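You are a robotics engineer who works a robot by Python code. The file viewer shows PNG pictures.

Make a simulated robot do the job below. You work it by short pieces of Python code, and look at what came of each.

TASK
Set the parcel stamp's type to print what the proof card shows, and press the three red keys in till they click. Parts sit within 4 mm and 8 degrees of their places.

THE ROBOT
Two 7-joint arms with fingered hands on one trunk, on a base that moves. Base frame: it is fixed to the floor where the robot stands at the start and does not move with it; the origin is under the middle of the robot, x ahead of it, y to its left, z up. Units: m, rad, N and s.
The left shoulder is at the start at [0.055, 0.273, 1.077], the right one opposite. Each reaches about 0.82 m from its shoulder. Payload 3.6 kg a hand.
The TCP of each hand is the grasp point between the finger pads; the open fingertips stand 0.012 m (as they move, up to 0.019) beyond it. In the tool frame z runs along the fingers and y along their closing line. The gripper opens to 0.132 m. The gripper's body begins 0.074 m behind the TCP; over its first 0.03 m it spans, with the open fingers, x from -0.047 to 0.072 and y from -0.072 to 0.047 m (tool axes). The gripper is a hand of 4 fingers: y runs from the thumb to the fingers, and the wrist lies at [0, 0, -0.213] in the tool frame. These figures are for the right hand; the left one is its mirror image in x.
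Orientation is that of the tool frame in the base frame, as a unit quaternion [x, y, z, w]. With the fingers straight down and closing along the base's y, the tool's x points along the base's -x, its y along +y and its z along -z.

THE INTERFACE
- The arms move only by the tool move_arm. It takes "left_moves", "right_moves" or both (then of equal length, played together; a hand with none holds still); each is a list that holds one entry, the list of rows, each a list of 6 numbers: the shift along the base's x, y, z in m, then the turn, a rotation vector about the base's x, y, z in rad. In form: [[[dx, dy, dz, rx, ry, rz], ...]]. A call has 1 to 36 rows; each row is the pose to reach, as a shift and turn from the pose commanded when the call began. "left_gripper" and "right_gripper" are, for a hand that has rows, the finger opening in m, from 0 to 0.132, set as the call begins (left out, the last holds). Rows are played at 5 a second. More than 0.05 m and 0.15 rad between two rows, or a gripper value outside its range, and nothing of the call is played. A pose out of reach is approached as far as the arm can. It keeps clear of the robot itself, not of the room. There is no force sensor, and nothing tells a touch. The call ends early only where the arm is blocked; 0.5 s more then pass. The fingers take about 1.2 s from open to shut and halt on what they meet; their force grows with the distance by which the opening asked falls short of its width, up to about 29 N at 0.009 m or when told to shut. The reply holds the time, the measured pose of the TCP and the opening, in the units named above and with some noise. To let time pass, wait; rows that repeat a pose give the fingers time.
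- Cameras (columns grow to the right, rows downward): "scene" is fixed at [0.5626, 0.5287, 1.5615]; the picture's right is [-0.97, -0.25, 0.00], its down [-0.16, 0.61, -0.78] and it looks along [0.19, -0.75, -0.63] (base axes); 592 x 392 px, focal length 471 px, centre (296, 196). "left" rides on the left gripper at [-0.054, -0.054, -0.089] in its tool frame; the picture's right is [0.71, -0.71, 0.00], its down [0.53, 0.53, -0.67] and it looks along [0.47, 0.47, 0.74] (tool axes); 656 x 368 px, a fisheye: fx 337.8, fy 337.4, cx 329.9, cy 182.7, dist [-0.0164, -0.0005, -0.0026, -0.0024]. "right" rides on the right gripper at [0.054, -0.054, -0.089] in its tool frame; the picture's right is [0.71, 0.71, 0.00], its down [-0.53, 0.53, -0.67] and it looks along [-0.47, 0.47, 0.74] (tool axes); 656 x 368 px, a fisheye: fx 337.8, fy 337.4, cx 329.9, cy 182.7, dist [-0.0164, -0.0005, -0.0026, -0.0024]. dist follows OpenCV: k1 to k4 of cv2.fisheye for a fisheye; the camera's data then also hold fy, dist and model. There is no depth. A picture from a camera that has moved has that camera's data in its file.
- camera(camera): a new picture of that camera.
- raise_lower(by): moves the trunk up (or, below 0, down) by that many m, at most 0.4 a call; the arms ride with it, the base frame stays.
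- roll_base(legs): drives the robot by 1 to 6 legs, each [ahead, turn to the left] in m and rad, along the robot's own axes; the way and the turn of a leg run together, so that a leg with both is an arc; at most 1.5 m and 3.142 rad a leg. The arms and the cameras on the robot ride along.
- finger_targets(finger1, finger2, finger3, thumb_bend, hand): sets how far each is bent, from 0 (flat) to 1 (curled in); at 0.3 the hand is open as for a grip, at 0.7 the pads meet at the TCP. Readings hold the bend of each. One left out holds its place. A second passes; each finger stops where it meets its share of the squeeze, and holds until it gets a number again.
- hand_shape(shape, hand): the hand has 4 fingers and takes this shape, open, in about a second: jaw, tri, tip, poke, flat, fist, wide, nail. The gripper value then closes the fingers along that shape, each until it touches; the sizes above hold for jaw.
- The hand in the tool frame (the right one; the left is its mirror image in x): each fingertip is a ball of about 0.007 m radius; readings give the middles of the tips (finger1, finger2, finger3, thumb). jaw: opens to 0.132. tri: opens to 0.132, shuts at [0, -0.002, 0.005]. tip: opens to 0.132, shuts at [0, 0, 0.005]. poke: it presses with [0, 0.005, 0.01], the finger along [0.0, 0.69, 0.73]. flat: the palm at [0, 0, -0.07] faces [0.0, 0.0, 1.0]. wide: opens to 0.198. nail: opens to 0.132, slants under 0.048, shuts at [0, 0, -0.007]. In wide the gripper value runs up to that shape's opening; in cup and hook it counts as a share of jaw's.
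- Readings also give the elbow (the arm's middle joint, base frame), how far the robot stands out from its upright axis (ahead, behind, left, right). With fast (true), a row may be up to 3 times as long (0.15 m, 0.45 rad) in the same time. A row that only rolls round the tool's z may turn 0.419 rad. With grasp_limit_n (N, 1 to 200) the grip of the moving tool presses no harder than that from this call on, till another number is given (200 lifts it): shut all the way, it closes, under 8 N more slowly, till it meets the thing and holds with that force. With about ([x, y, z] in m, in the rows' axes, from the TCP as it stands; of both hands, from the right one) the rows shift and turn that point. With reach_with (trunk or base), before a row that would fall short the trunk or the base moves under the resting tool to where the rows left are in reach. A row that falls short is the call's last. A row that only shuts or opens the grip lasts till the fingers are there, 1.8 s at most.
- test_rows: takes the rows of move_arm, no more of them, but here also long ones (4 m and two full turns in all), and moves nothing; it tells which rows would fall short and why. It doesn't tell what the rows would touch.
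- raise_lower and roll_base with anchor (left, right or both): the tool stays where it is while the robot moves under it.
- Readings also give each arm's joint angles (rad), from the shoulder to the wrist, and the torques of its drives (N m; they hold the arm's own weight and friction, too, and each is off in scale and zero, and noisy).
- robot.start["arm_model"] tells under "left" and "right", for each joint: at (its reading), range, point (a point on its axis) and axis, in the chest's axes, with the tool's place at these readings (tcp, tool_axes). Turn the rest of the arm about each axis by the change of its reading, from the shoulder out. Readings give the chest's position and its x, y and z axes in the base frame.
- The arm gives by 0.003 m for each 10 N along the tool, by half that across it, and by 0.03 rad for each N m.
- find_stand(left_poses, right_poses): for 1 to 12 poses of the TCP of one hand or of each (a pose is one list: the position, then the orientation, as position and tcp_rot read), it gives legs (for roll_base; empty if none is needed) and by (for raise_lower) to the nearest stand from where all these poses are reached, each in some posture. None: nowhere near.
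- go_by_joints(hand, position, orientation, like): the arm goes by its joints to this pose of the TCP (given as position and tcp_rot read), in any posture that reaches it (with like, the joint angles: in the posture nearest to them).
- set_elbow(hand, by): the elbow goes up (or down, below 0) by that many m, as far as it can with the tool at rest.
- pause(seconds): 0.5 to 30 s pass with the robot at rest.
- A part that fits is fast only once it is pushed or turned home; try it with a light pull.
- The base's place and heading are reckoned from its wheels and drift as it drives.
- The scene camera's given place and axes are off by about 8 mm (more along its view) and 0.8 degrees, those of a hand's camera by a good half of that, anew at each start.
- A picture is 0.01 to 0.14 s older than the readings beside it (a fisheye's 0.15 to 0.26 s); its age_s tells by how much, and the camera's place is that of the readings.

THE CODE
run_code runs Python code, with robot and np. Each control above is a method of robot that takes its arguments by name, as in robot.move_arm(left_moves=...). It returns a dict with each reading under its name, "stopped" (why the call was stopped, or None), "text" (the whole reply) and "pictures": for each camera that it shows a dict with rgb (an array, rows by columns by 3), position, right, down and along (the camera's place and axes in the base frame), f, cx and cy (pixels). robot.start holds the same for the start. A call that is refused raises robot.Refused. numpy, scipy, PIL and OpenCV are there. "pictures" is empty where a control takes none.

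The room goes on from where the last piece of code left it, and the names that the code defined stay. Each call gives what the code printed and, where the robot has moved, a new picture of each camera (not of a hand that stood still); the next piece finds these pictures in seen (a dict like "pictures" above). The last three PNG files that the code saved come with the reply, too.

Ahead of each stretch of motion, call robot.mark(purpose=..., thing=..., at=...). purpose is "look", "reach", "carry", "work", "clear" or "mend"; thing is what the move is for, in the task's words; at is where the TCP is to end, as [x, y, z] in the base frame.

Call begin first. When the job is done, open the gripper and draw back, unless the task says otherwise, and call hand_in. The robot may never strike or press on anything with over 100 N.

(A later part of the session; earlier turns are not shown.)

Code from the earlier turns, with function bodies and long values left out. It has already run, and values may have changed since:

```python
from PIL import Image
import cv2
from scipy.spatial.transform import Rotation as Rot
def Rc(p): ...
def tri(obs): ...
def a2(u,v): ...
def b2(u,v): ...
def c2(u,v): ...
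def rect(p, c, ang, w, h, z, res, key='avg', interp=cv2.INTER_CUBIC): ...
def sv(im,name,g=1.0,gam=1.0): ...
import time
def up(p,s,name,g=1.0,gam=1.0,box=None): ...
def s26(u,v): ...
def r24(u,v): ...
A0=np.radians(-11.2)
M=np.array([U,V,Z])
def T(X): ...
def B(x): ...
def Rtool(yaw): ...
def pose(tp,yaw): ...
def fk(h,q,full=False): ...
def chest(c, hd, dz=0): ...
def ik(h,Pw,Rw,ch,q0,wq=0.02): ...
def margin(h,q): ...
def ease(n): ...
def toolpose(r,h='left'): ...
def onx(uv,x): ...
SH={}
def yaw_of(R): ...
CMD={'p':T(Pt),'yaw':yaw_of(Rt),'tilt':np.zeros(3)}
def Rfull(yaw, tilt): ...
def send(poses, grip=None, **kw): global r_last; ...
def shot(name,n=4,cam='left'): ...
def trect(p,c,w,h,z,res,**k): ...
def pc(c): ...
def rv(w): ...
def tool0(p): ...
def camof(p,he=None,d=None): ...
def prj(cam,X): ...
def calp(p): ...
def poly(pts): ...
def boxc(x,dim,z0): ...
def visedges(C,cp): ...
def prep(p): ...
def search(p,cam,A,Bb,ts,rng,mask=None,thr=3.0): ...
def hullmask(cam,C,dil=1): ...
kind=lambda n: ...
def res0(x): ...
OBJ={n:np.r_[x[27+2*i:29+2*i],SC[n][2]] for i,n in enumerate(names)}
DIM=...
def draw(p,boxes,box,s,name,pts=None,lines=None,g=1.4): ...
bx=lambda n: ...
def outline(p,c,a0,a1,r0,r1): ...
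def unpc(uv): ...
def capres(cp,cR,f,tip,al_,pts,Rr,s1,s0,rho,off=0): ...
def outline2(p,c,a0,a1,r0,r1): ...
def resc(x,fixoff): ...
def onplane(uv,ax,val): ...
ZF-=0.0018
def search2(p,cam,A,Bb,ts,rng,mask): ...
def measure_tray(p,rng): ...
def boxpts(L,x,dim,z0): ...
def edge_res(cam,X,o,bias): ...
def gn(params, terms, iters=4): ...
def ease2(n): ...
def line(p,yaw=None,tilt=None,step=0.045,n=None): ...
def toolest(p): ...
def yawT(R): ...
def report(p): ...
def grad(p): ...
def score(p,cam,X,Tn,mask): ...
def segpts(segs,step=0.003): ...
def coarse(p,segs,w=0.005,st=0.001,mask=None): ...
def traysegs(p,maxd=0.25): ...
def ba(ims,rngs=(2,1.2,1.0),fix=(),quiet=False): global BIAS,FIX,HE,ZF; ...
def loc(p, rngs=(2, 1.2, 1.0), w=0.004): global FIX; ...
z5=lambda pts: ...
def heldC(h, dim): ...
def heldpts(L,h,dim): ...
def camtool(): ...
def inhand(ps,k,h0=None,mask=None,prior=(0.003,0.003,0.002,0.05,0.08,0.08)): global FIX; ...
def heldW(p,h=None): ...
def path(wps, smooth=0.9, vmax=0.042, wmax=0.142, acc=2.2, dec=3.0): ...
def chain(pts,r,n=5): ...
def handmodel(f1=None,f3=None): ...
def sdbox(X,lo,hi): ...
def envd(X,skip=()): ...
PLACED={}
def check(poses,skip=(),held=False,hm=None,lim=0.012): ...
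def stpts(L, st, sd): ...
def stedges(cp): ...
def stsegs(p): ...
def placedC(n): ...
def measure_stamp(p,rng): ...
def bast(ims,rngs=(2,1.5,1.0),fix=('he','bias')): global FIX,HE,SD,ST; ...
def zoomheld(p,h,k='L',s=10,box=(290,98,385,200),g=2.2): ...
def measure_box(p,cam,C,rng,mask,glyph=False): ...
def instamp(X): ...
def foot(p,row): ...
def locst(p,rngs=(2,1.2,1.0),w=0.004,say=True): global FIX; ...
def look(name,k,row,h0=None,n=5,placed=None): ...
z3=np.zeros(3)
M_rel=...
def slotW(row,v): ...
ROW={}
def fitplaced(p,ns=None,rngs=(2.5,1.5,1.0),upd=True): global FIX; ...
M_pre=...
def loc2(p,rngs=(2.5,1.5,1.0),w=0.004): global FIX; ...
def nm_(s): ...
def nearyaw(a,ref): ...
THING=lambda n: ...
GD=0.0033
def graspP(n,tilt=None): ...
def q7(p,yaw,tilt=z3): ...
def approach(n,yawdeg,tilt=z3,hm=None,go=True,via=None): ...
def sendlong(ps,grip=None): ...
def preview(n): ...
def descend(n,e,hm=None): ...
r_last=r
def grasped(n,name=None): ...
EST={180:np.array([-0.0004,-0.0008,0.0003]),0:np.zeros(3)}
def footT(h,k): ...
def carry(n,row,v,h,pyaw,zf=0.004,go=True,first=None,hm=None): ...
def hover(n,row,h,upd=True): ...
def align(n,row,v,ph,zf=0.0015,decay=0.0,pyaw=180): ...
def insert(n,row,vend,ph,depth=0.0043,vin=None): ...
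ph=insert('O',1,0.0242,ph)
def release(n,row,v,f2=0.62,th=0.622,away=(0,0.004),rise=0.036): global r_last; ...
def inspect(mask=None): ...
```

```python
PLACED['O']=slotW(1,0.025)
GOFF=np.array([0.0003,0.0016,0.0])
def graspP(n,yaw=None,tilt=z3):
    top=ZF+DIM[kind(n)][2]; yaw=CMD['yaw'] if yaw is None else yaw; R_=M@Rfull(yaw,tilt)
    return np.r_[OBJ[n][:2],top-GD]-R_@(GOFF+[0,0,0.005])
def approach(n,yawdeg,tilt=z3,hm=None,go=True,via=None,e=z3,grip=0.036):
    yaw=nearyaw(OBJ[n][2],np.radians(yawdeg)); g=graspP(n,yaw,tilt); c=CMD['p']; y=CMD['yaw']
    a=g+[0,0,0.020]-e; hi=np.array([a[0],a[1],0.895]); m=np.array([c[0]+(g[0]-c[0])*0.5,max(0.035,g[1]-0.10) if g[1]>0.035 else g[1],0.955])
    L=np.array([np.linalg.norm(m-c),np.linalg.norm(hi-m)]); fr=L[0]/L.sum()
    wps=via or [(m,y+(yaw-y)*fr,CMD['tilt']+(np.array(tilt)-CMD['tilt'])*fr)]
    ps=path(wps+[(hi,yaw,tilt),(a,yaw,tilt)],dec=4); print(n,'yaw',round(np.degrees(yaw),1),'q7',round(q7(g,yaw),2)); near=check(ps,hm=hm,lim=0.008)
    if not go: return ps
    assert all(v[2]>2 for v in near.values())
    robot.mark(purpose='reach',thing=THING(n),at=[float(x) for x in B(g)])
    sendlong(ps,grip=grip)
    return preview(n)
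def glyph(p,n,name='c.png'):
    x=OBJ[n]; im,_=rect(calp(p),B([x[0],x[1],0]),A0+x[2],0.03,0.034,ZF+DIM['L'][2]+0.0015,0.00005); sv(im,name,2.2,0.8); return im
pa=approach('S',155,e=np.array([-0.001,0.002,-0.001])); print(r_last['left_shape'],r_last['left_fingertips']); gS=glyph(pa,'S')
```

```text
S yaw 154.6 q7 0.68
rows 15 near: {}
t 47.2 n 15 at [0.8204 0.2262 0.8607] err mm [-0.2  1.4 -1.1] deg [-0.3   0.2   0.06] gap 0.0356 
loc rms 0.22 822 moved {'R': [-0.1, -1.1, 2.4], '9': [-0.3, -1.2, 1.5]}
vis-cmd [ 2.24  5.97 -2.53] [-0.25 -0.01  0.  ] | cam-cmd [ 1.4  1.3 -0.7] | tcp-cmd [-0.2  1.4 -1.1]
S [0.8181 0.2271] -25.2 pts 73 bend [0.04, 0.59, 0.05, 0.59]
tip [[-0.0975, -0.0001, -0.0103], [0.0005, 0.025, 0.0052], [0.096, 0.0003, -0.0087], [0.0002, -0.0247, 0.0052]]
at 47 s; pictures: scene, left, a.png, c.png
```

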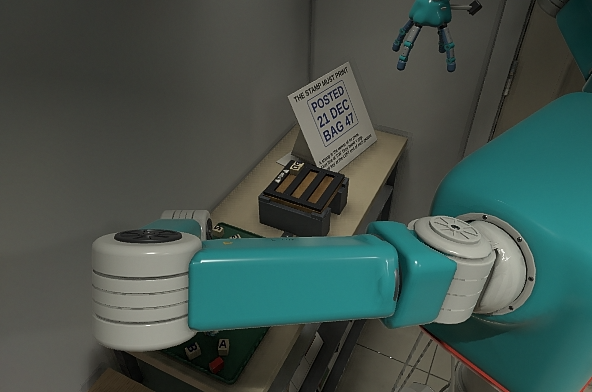

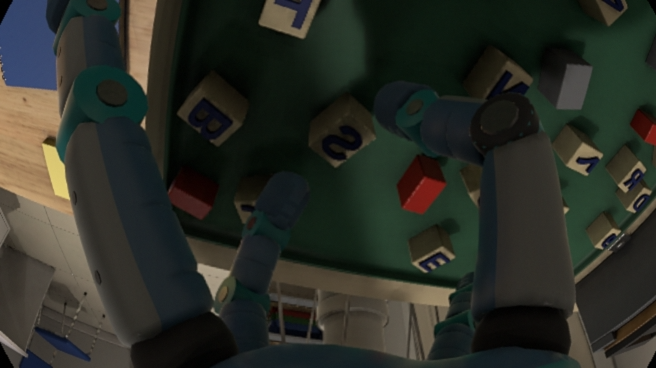

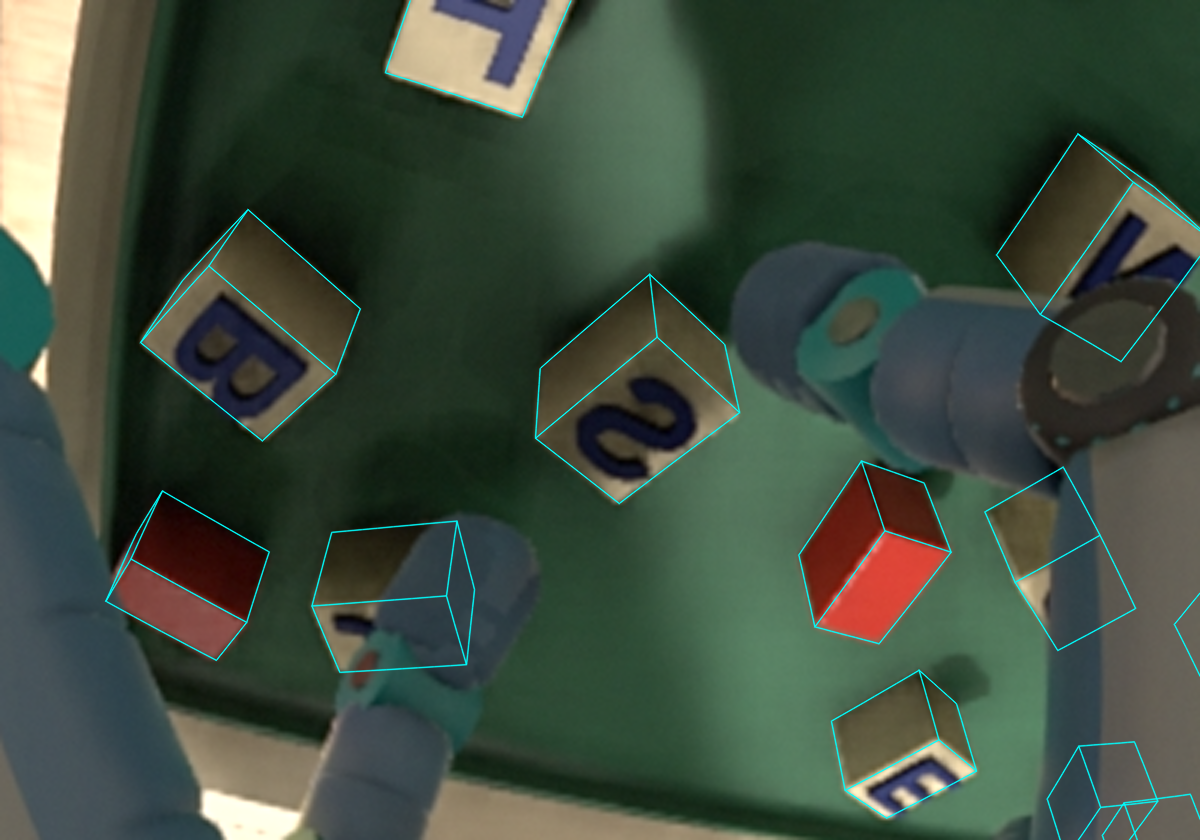

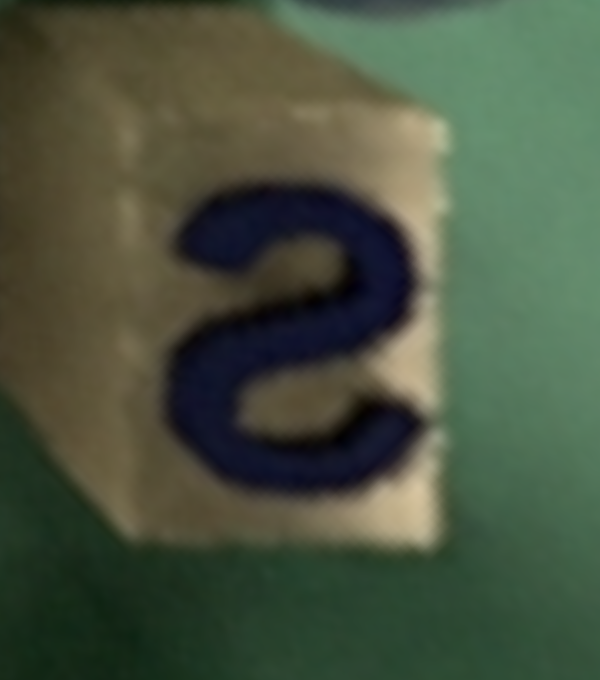

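```python
def epred(p):
    rd=0.5*((p['t0'][0]-p['cmd']['p'])+(T(p['read']['left_position'])-p['cmd']['p']))
    return p['e']-np.array([0.5,0.5,0.85])*(rd-np.array([-0.0011,-0.0002,-0.0002]))
def descend(n,pa,hm=None):
    yaw=nearyaw(OBJ[n][2],CMD['yaw']); tl=CMD['tilt']; g=graspP(n,yaw,tl); ps=line(g-epred(pa),yaw,n=4); near=check(ps,hm=hm,lim=0.004,skip=(n,))
    r=send(ps); p=preview(n); g=graspP(n,yaw,tl); P_,R_=toolest(p); p['togo']=g-P_; p['tg']=R_.T@p['togo']
    print('to go tool',np.round(p['tg']*1e3,2),'yaw',round(np.degrees(nearyaw(OBJ[n][2],CMD['yaw'])-CMD['yaw']-p['er'][2]),2)); return p
def close(n,p,park=False,f1=0.0,f3=0.0):
    global r_last
    tg=np.abs(p['tg']); okk=tg[0]<0.0018 and tg[1]<0.0015 and -0.0011<p['togo'][2]<0.0011; c=CMD['p']+p['togo']
    if not okk and not park: send([(c,CMD['yaw'],CMD['tilt'])]*3,grip=0.018)
    else:
        if not okk: send([(c,CMD['yaw'],CMD['tilt'])]*2)
        r_last=robot.finger_targets(hand='left',finger1=f1,finger3=f3,finger2=0.648,thumb_bend=0.652)
    print('tips',r_last['left_fingertips'],r_last['left_shape']); pg,h=grasped(n)
    assert abs(h[0])<0.003 and -0.002<h[2]<0.003 and np.abs(h[3:]).max()<0.09; return h
pd=descend('S',pa); h=close('S',pd)
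EST[180]=np.array([-0.0012,-0.0008,0.0])
ph=carry('S',1,0.0445,h,180)
```

```text
rows 4 near: {}
t 48.4 n 4 at [0.8183 0.222  0.8415] err mm [ 0.   0.4 -1.2] deg [-0.3   0.2  -0.16] gap 0.0356 
loc rms 0.22 745 moved {}
vis-cmd [ 1.23  4.02 -1.59] [-0.16  0.07 -0.22] | cam-cmd [-0.  -1.2 -0.3] | tcp-cmd [ 0.   0.4 -1.2]
S [0.8181 0.2271] -25.5 pts 97 bend [0.04, 0.59, 0.05, 0.59]
to go tool [-1.13  0.31  0.36] yaw -0.11
tips [[-0.0984, -0.0001, -0.0123], [0.0003, 0.0164, 0.0058], [0.0993, 0.0006, -0.0115], [0.0006, -0.0151, 0.0058]] fingers
in hand mm [-1.5   1.79  1.84] deg [ 0.28 -0.07  0.65] sd [0.2  0.23 0.36 0.5  0.35 0.37] rms 0.17 68
rows 15 near: {'stamp': ('held', 14, 4.1), '@O': ('held', 14, 1.9)}
t 53.1 n 15 at [ 0.8439 -0.1715  0.9364] err mm [ 1.6 -1.   1. ] deg [-0.25  0.06  0.24] gap 0.0865 
in hand mm [-1.78  1.44  1.26] deg [0.05 0.73 0.46] sd [0.13 0.14 0.23 0.32 0.28 0.26] rms 0.24 75
loc rms 0.14 233 sd [0.08 0.22 0.18] vis-cmd [ 1.38 -2.35  1.4 ] [-0.25 -0.   -0.13] | cam-cmd [ 1.3 -1.4 -0.5] | tcp-cmd [ 1.6 -1.   1. ]
foot u,v,z mm [ 2.93 42.92  5.96] yaw -0.59 lean u,v [-0.05  0.98]
  P u,v,z [-0.17  8.04 -7.76] yaw 1.3 sd [0.26 0.4  0.46] rms 0.26 32
at 53 s; pictures: scene, left, b.png, a.png
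```

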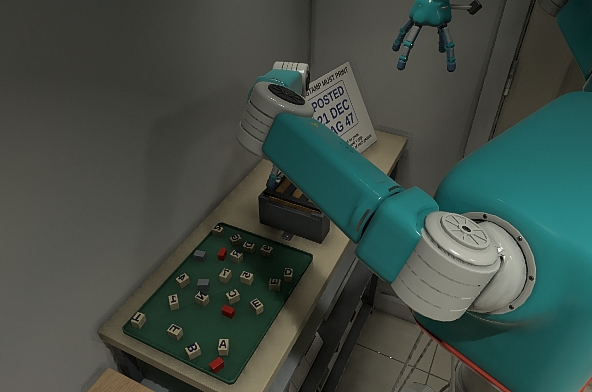

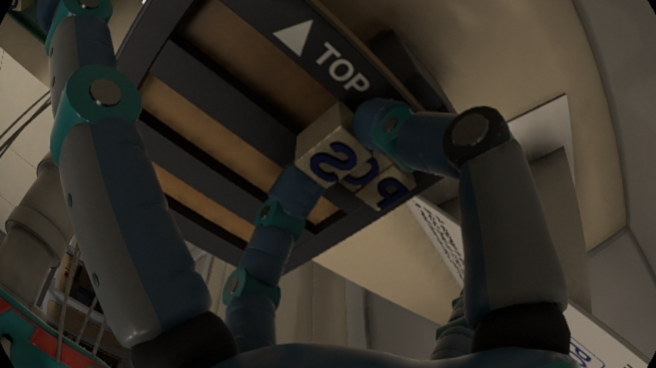

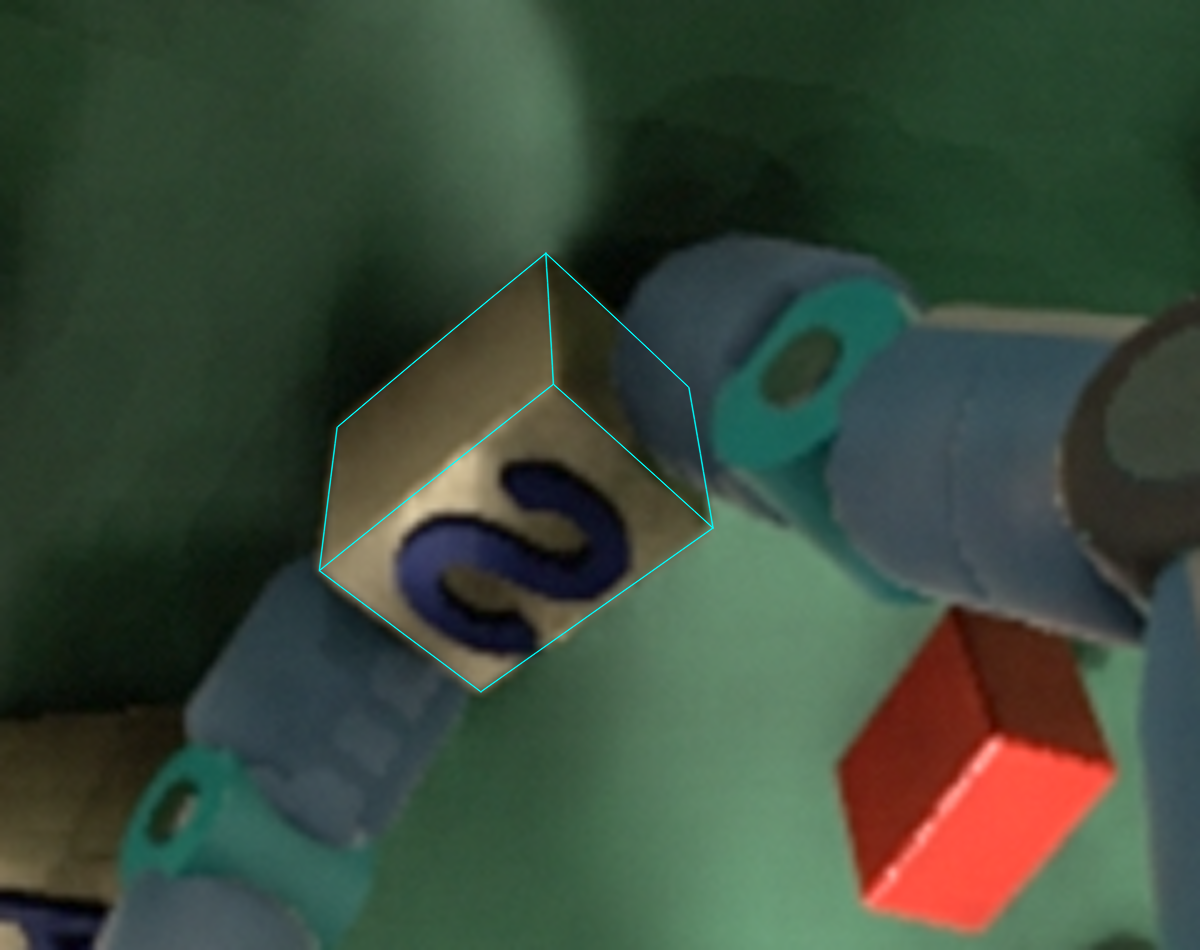

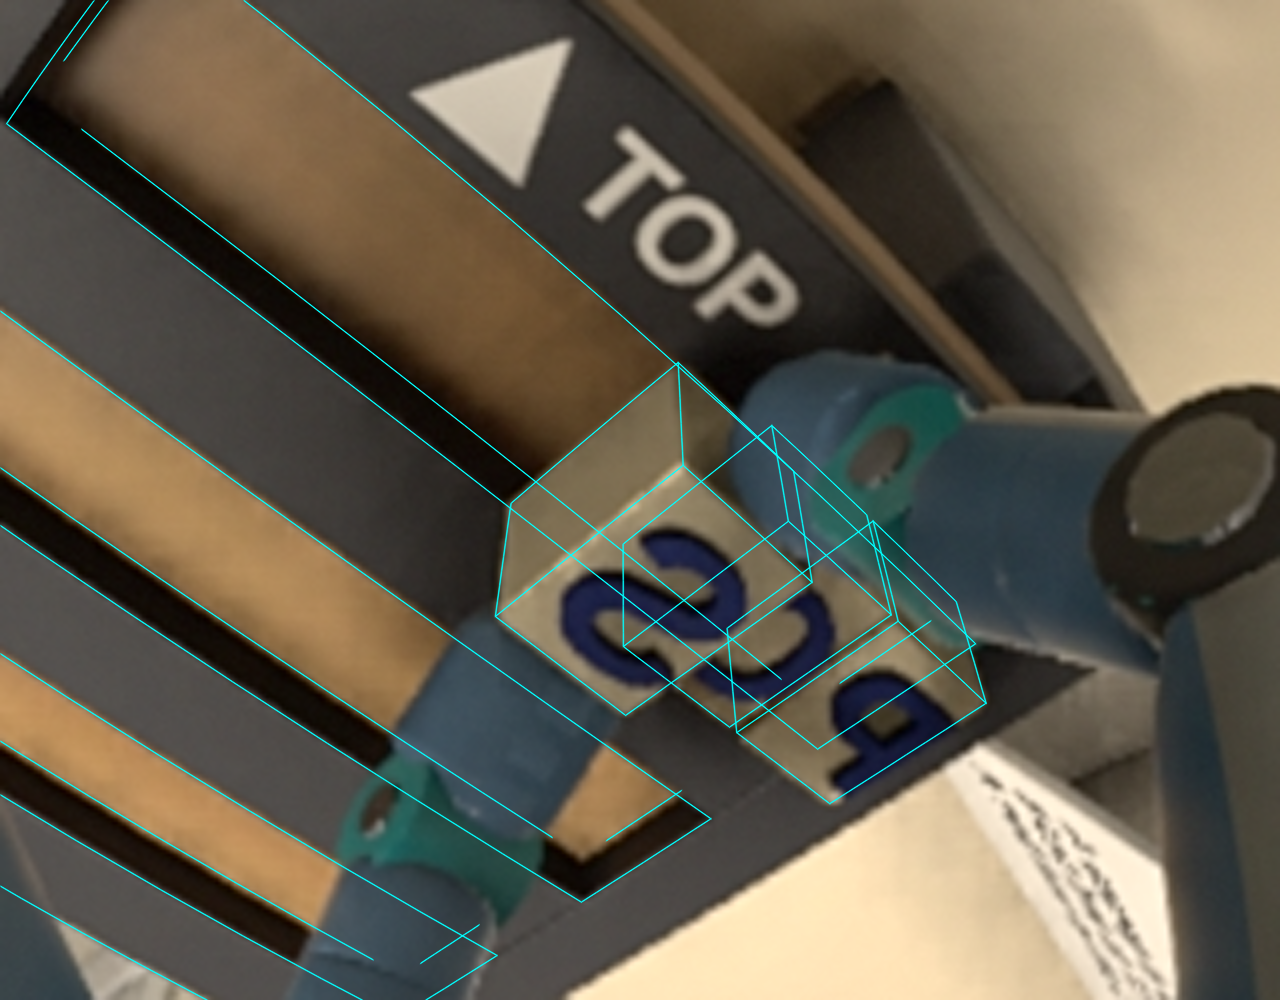

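```python
def seat(n,row,vend,ph,pyaw,clear=0.002,depth=0.0043,zf=0.0015,tol=0.0009):
    EST_=EST[pyaw]
    for it in range(3):
        if it>0 or ph['f'][2]<0.003:
            if abs(ph['f'][0])<tol and ph['f'][2]<0.003 and abs(ph['f'][1]-vend-clear)<max(0.0012,clear*0.7): break
        ph=align(n,row,vend+clear,ph,zf,decay=0.3 if it==0 else 0,pyaw=pyaw)
    else: print('NOT ALIGNED'); return ph,False
    h0=ph['h']; ph=insert(n,row,vend,ph,depth)
    ok=ph['f'][2]<-depth+0.0014 and np.abs(ph['h'][3:]-h0[3:]).max()<0.06; print('IN' if ok else 'CHECK'); return ph,ok
ph,ok=seat('S',1,0.0403,ph,180)
```

```text
t 54.1 n 3 at [ 0.8419 -0.1726  0.9324] err mm [ 1.7 -1.1  1. ] deg [-0.25  0.06  0.22] gap 0.0865 
in hand mm [-1.84  1.33  1.11] deg [-0.11  0.77  0.5 ] sd [0.16 0.17 0.28 0.36 0.28 0.27] rms 0.25 74
loc rms 0.12 226 sd [0.07 0.2  0.16] vis-cmd [ 1.17 -1.41  1.32] [-0.03  0.13  0.13] | cam-cmd [ 1.  -1.2  0. ] | tcp-cmd [ 1.7 -1.1  1. ]
foot u,v,z mm [ 0.56 42.87  2.  ] yaw 0.22 lean u,v [0.23 0.8 ]
  P u,v,z [-0.26  7.96 -7.8 ] yaw 0.7 sd [0.2  0.35 0.37] rms 0.28 37
t 55.6 n 5 at [ 0.8404 -0.1749  0.9247] err mm [ 0.8 -0.8 -0.4] deg [-0.32 -0.03  0.38] gap 0.0866 
in hand mm [-1.41  1.64  1.74] deg [-0.15 -0.32  0.62] sd [0.2  0.21 0.36 0.41 0.3  0.29] rms 0.23 74
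loc rms 0.13 197 sd [0.08 0.2  0.16] vis-cmd [ 0.39 -0.72  0.82] [-0.1  -0.    0.38] | cam-cmd [ 0.2 -0.9 -0.6] | tcp-cmd [ 0.8 -0.8 -0.4]
foot u,v,z mm [-1.05 40.86 -5.43] yaw 0.19 lean u,v [ 0.15 -0.22]
  P u,v,z [-0.26  8.03 -7.66] yaw 0.5 sd [0.18 0.31 0.32] rms 0.21 44
  O u,v,z [-0.07 24.76 -8.11] yaw 0.9 sd [0.4  0.56 0.65] rms 0.06 16
IN
at 56 s; pictures: scene, left, a.png
```

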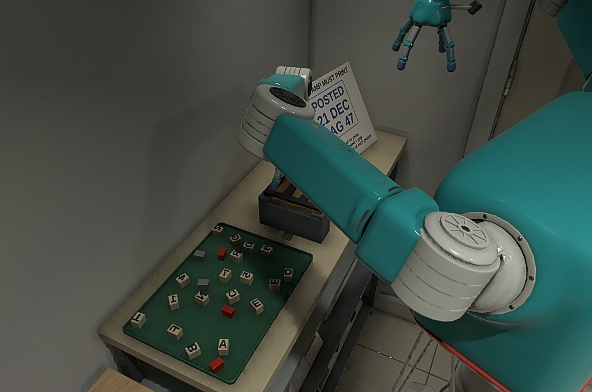

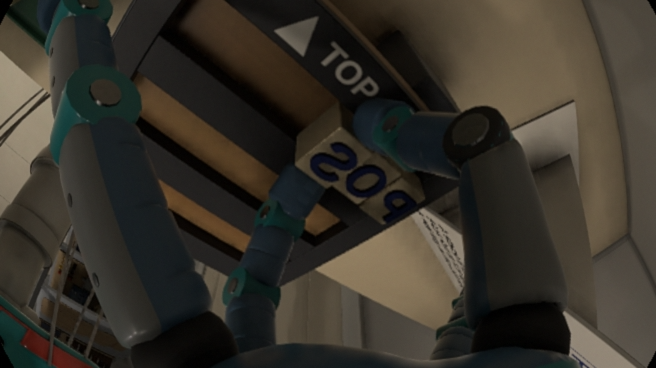

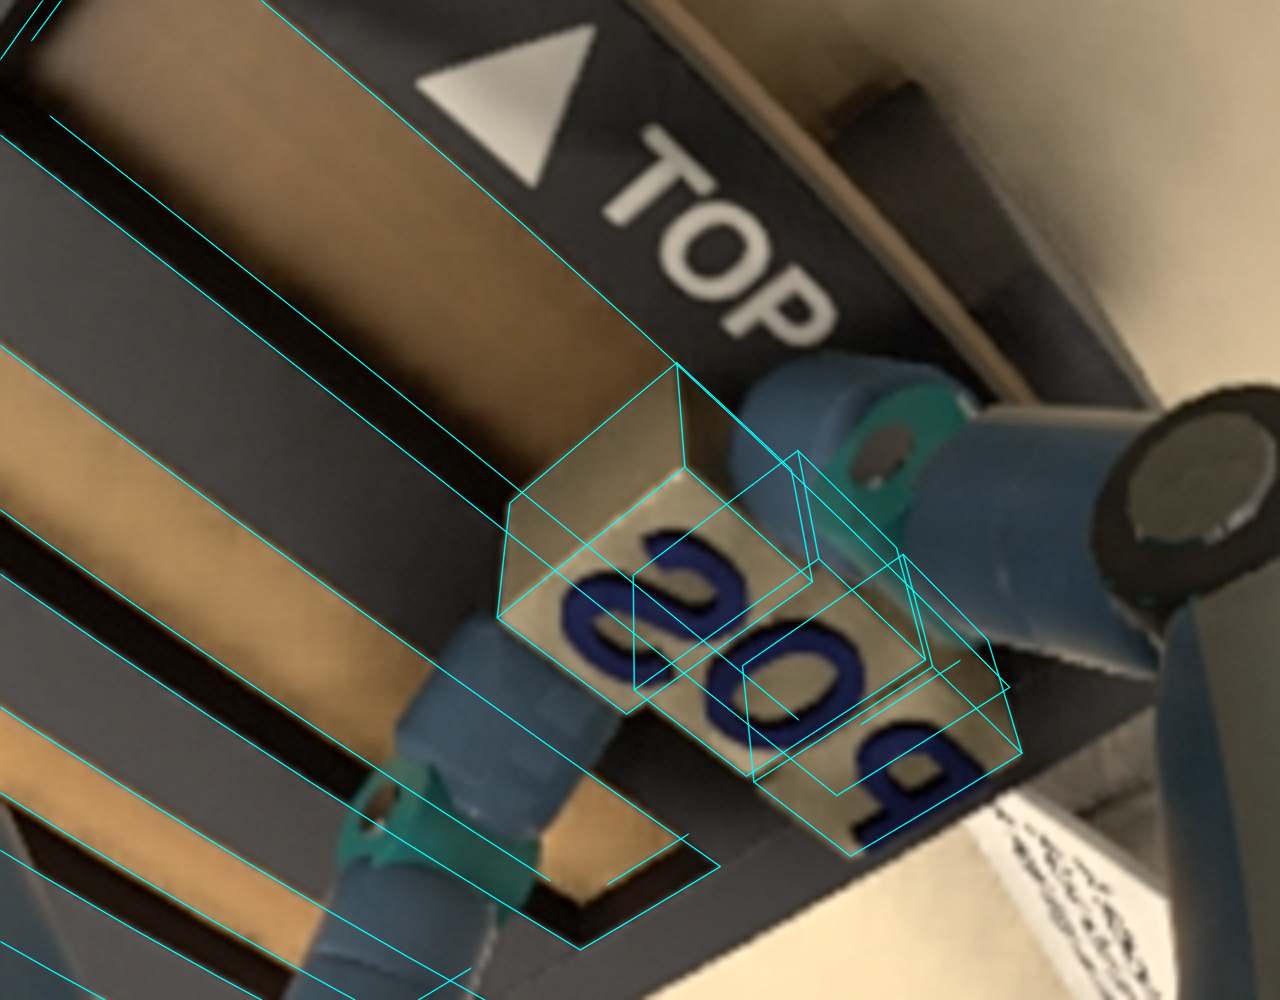

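```python
pv=release('S',1,0.0406,away=(0,0.0))
for nm,fn in (('L3','b.png'),):
    im,ff=trect(calp(SH[nm]),(0.98,0.12),0.4,0.12,0.82,0.0003); im=np.clip(im*1.6,0,255).astype(np.uint8).copy()
    for u in (0.99,1.0,1.01,1.02):
        yy=int(round(200-(u-0.98)/0.0003)); cv2.line(im,(0,yy),(60,yy),(255,0,0),1); cv2.line(im,(900,yy),(960,yy),(255,0,0),1); cv2.putText(im,str(u),(965,yy+4),0,0.5,(255,0,0),1)
    Image.fromarray(im).save(fn)
print(OBJ['T'],OBJ['F'])
```

```text
tips [0.0002, 0.0151, 0.0062] [0.0007, -0.0198, 0.0063]
t 58.3 n 4 at [ 0.8394 -0.1737  0.9602] err mm [-0.2  0.4 -0.9] deg [-0.09  0.07  0.45] gap 0.0875 
loc rms 0.12 290 sd [0.06 0.23 0.2 ] vis-cmd [ 0.65 -0.52 -3.68] [-0.12  0.04  0.38] | cam-cmd [ 0.2 -0.9 -0.1] | tcp-cmd [-0.2  0.4 -0.9]
  S u,v,z [ 0.2  41.52 -7.97] yaw 0.7 sd [0.17 0.18 0.41] rms 0.26 50
  O u,v,z [-0.05 24.14 -8.23] yaw 0.8 sd [0.48 0.53 1.02] rms 0.31 26
  P u,v,z [-0.22  7.77 -7.87] yaw 1.6 sd [0.45 0.63 0.96] rms 0.21 21
[0.9405 0.2708 1.6371] [ 0.8637  0.2613 -0.0362]
at 58 s; pictures: scene, left, a.png, b.png
```

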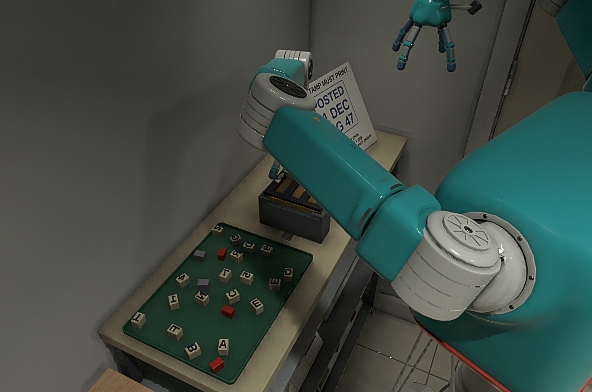

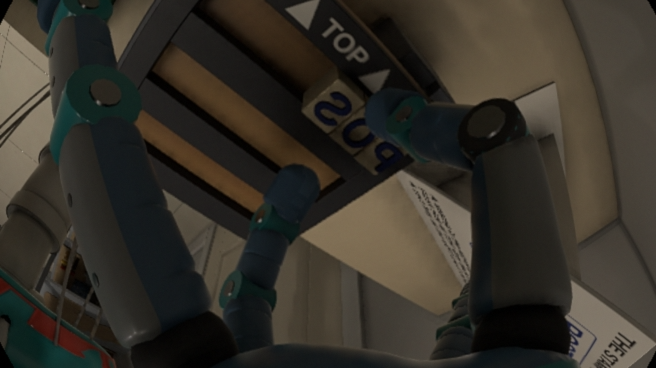

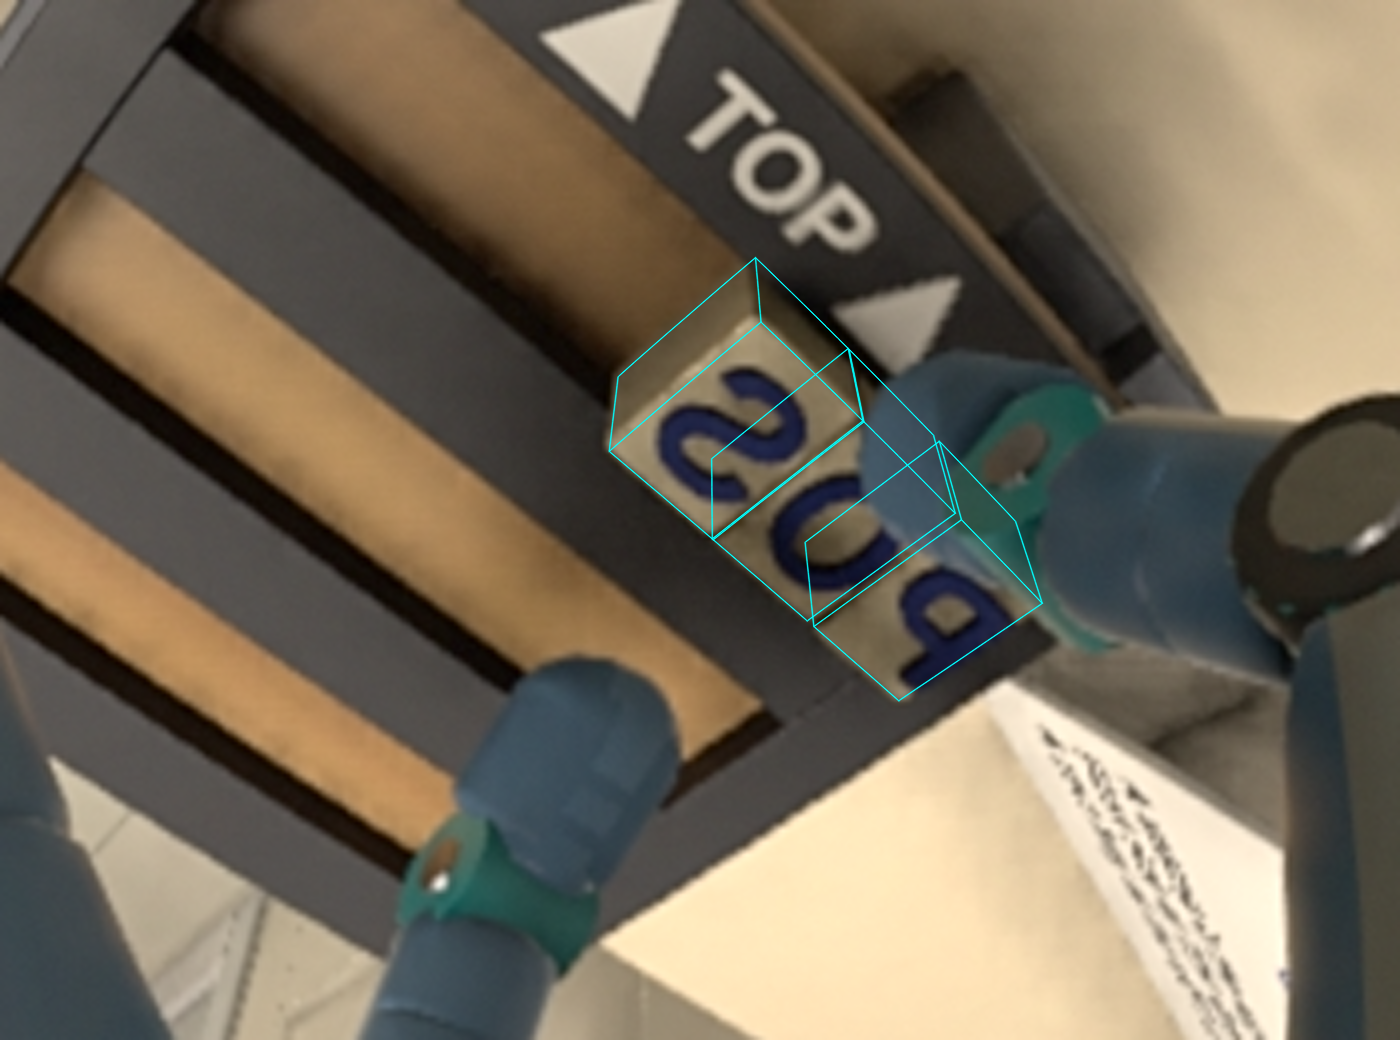

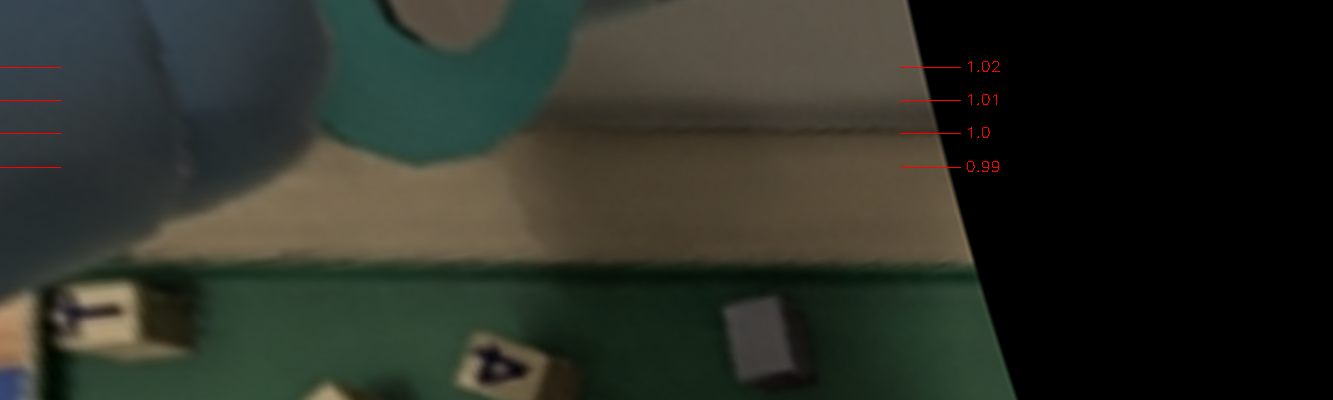

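```python
PLACED['O']=slotW(1,0.0243); PLACED['S']=slotW(1,0.0413)
fold=lambda s:[(s*0.04,0,-0.082),(s*0.0495,0,-0.035),(s*0.027,0,0.005)]
flat=lambda s:[(s*0.04,0,-0.082),(s*0.075,0,-0.045),(s*0.099,0,-0.012)]
HM=handmodel(flat(-1),flat(1)); HMT=handmodel(flat(-1),fold(1))
tl=np.array([0,np.radians(6),0])
via=[(np.array([0.85,0.04,0.96]),np.radians(225),tl*0.5),(np.array([0.915,0.24,0.915]),np.radians(272),tl)]
ps=approach('T',274,tl,HMT,go=False,via=via,e=np.array([0.002,0.004,-0.002]))
R0_=Rfull(CMD['yaw'],CMD['tilt'])
def testrows(ps):
    R0_=Rfull(CMD['yaw'],CMD['tilt']); rows=[[float(x) for x in np.r_[B(np.array(p)-CMD['p']),Rot.from_matrix(Rfull(yw,t)@R0_.T).as_rotvec()]] for p,yw,t in ps]
    print(robot.test_rows(left_moves=[rows])['text'])
testrows(ps)
yaw=nearyaw(OBJ['T'][2],np.radians(274)); sv_c={k:np.copy(v) for k,v in CMD.items()}; CMD.update(p=graspP('T',yaw,tl),yaw=yaw,tilt=tl); check([(CMD['p'],yaw,tl)],skip=('T',),hm=HMT,lim=0.02); CMD.update(sv_c); CMD['yaw']=float(CMD['yaw'])
```

```text
T yaw 273.8 q7 2.3
rows 17 near: {}
every row is in reach
left fingertips at the last pose, as now bent (base frame): [[0.872, 0.094, 0.863], [0.969, 0.061, 0.857], [1.068, 0.068, 0.884], [0.974, 0.101, 0.856]]
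rows 1 near: {'wall': ('f3', 0, 9.4), 'floor': ('f2', 0, 5.9), 'F': ('f1', 0, 4.8), 'B': ('f1', 0, 15.5)}
at 58 s; pictures: scene
```

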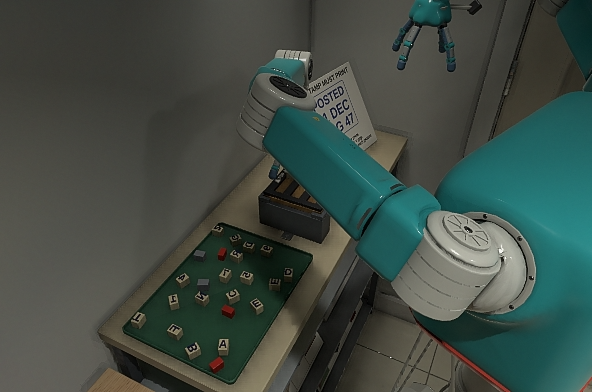

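```python
robot.mark(purpose='reach',thing='letter T',at=[float(x) for x in B(graspP('T',yaw,tl))])
r_last=robot.finger_targets(hand='left',finger2=0.594,thumb_bend=0.594,finger3=0.58); print(r_last['left_fingertips'],r_last['left_bend'])
assert r_last['left_fingertips'][2][0]<0.033
pa=approach('T',274,tl,HMT,via=via,e=np.array([0.002,0.004,-0.002]),grip=None)
up(pa,2.4,'b.png',1.6,0.8); print(r_last['left_joint angles'])
```

```text
[[-0.0984, -0.0001, -0.0123], [0.0, 0.0245, 0.0049], [0.0541, -0.0005, 0.0117], [-0.0001, -0.0251, 0.0056]] [0.0, 0.59, 0.4, 0.59]
Traceback (most recent call last):
  File "code49", line 4, in <module>
    assert r_last['left_fingertips'][2][0]<0.033
           ^^^^^^^^^^^^^^^^^^^^^^^^^^^^^^^^^^^^^
AssertionError
at 60 s; pictures: scene
```

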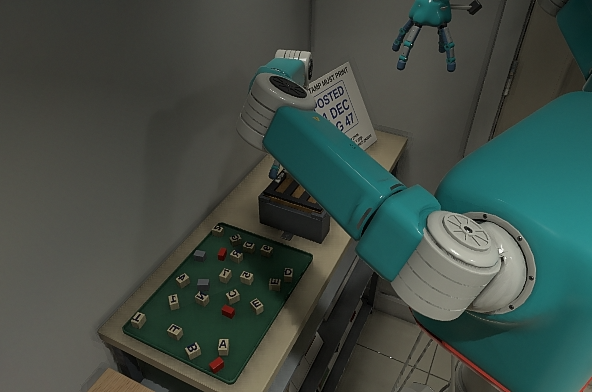

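```python
time.sleep(1.5)
p=shot('tmp',2); p['d']=np.zeros(6); cam=camtool()
q=pc((np.array([[0.054,0,0.0117],[0.04,0,0.007],[0.027,0,0.005]])-cam[0])@cam[1])
draw(p,[],(0,0,656,368),2,'a.png',q)
print(robot.test_rows(left_moves=[[[0,0,0,0,0,0]]])['text'],r_last['left_position'])
```

```text
every row is in reach
left fingertips at the last pose, as now bent (base frame): [[0.808, -0.237, 0.972], [0.765, -0.329, 0.955], [0.779, -0.387, 0.949], [0.814, -0.339, 0.954]] [0.7897, -0.3335, 0.9599]
at 60 s; pictures: scene, a.png
```

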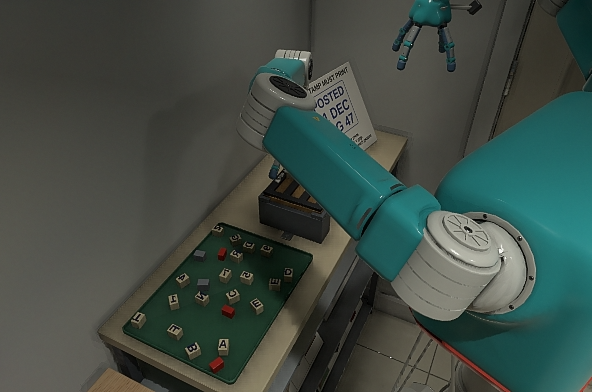

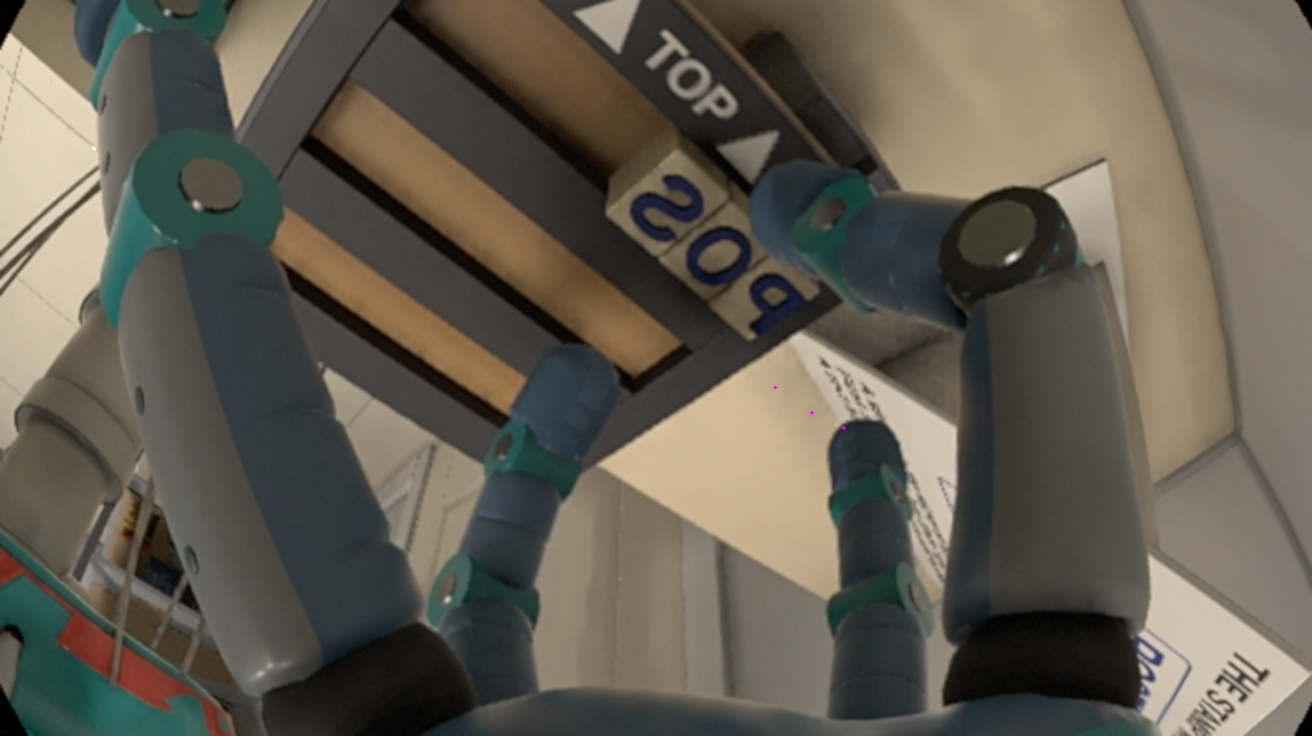

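```python
ps=path([via[0],(np.array([0.908,0.255,0.90]),np.radians(273),tl)]); check(ps,hm=HMT)
r=sendlong(ps); print(r['left_fingertips'],r['left_bend'],r['left_joint angles'])
pa=preview('T'); up(pa,2.4,'b.png',1.6,0.8)
```

```text
rows 16 near: {}
t 63.3 n 16 at [0.9068 0.2545 0.8983] err mm [-1.2 -0.5 -1.7] deg [ 0.06  0.26 -0.07] gap 0.0884 
[[-0.0984, -0.0001, -0.0123], [0.0, 0.0245, 0.0049], [0.0287, 0.0, 0.0058], [-0.0001, -0.0251, 0.0056]] [0.0, 0.59, 0.57, 0.59] [1.738, 1.489, -2.117, 1.742, -1.384, 0.951, 2.484]
loc rms 0.25 390 moved {}
vis-cmd [-1.74  4.65 -0.93] [ 0.28  0.12 -0.05] | cam-cmd [-0.4 -1.3  0. ] | tcp-cmd [-1.2 -0.5 -1.7]
T [0.9411 0.2707] 94.0 pts 35 bend [0.0, 0.59, 0.57, 0.59]
at 63 s; pictures: scene, left, a.png, b.png
```

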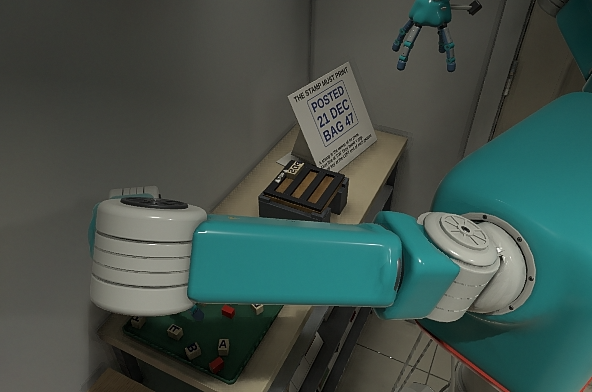

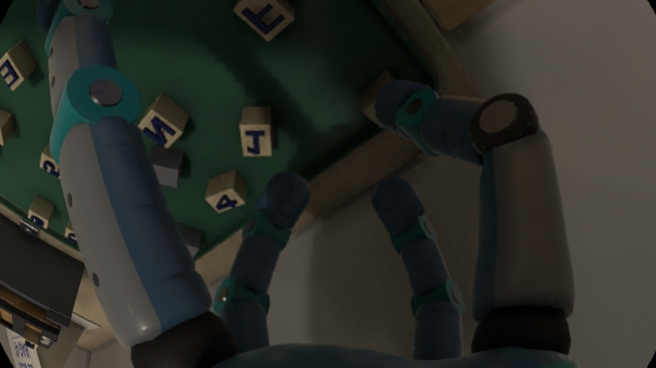

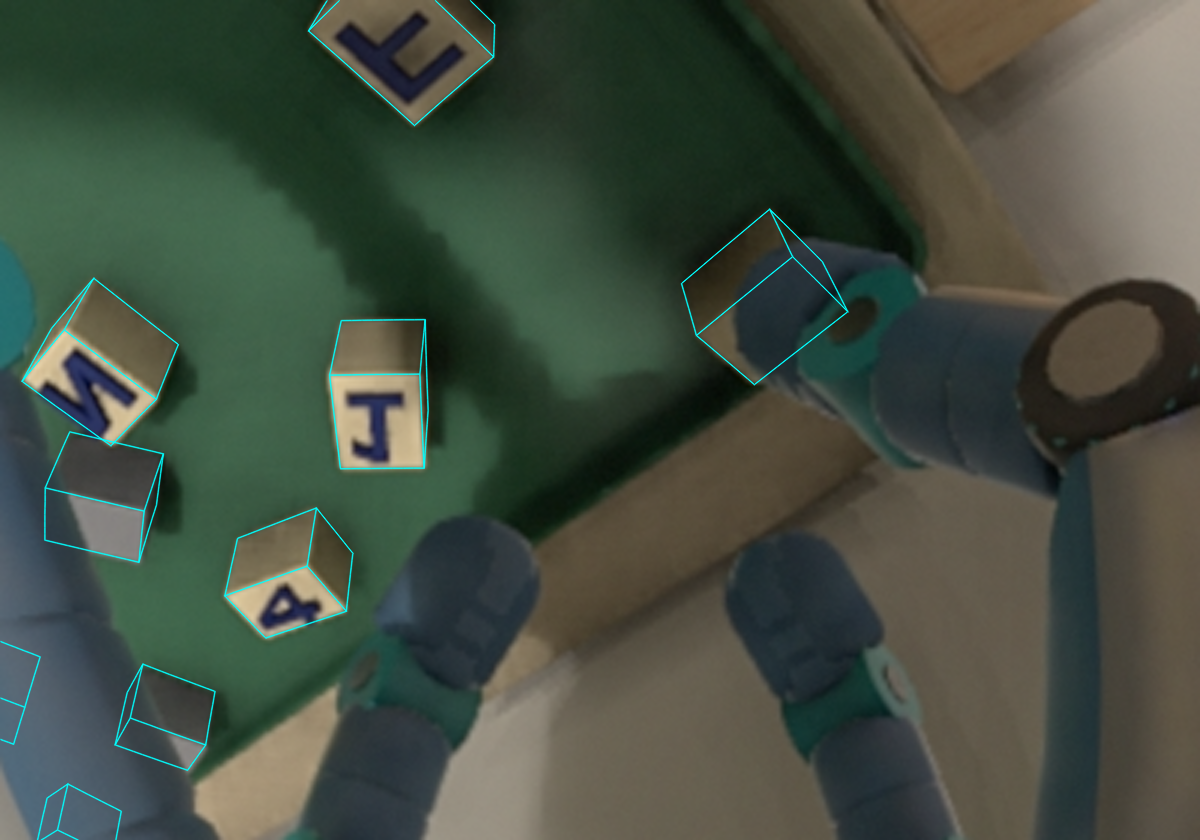

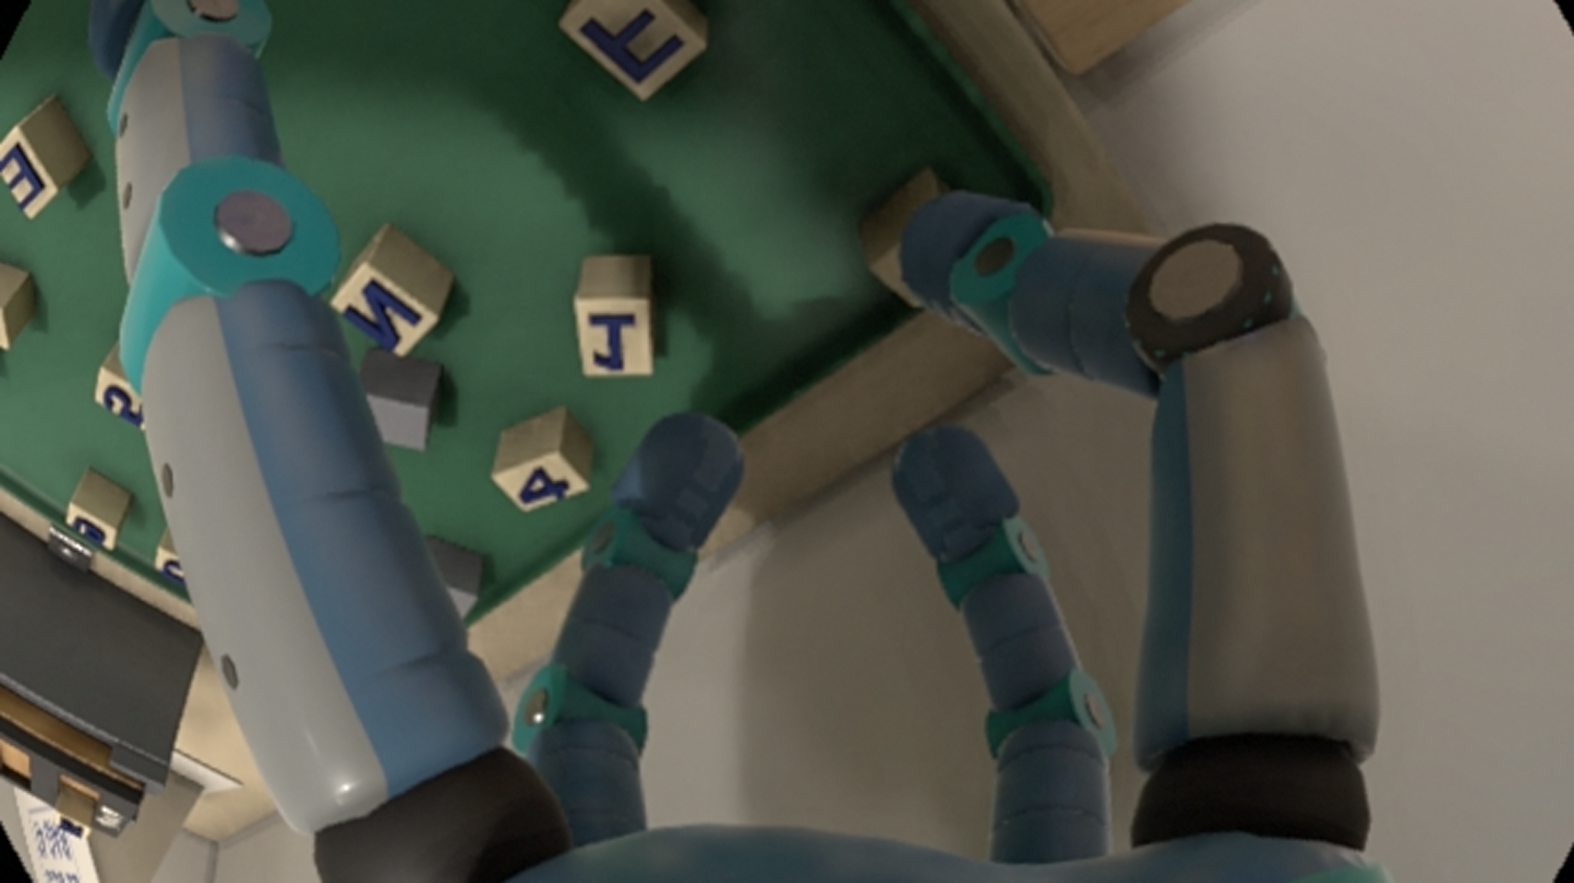

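```python
M_pre0=M_pre.copy(); M_f3=poly([(885,470),(915,425),(965,420),(1020,500),(1060,580),(1120,720),(1120,850),(985,850),(980,700),(930,570)])
M_pre=M_pre0|M_f3
yaw=nearyaw(OBJ['T'][2],CMD['yaw']); g=graspP('T',yaw,tl); e=epred(pa)
ps=path([(g-e+[-0.002,0,0.032],yaw,tl),(g-e+[0,0,0.018],yaw,tl)],dec=3.5); check(ps,hm=HMT); sendlong(ps)
pa=preview('T'); gT=glyph(pa,'T')
```

```text
rows 5 near: {'wall': ('f3', 4, 6.9), 'T': ('th', 4, 9.9)}
t 64.6 n 5 at [0.941  0.2652 0.8557] err mm [-1.1 -2.  -3.4] deg [-0.19 -0.11  0.15] gap 0.0884 
loc rms 0.22 366 moved {'G': [0.2, -1.0, -0.9]}
vis-cmd [-1.04  4.71 -3.  ] [-0.01  0.04  0.02] | cam-cmd [-0.4 -1.  -0. ] | tcp-cmd [-1.1 -2.  -3.4]
T [0.9412 0.2706] 94.1 pts 87 bend [0.0, 0.59, 0.57, 0.59]
at 65 s; pictures: scene, left, a.png, c.png
```

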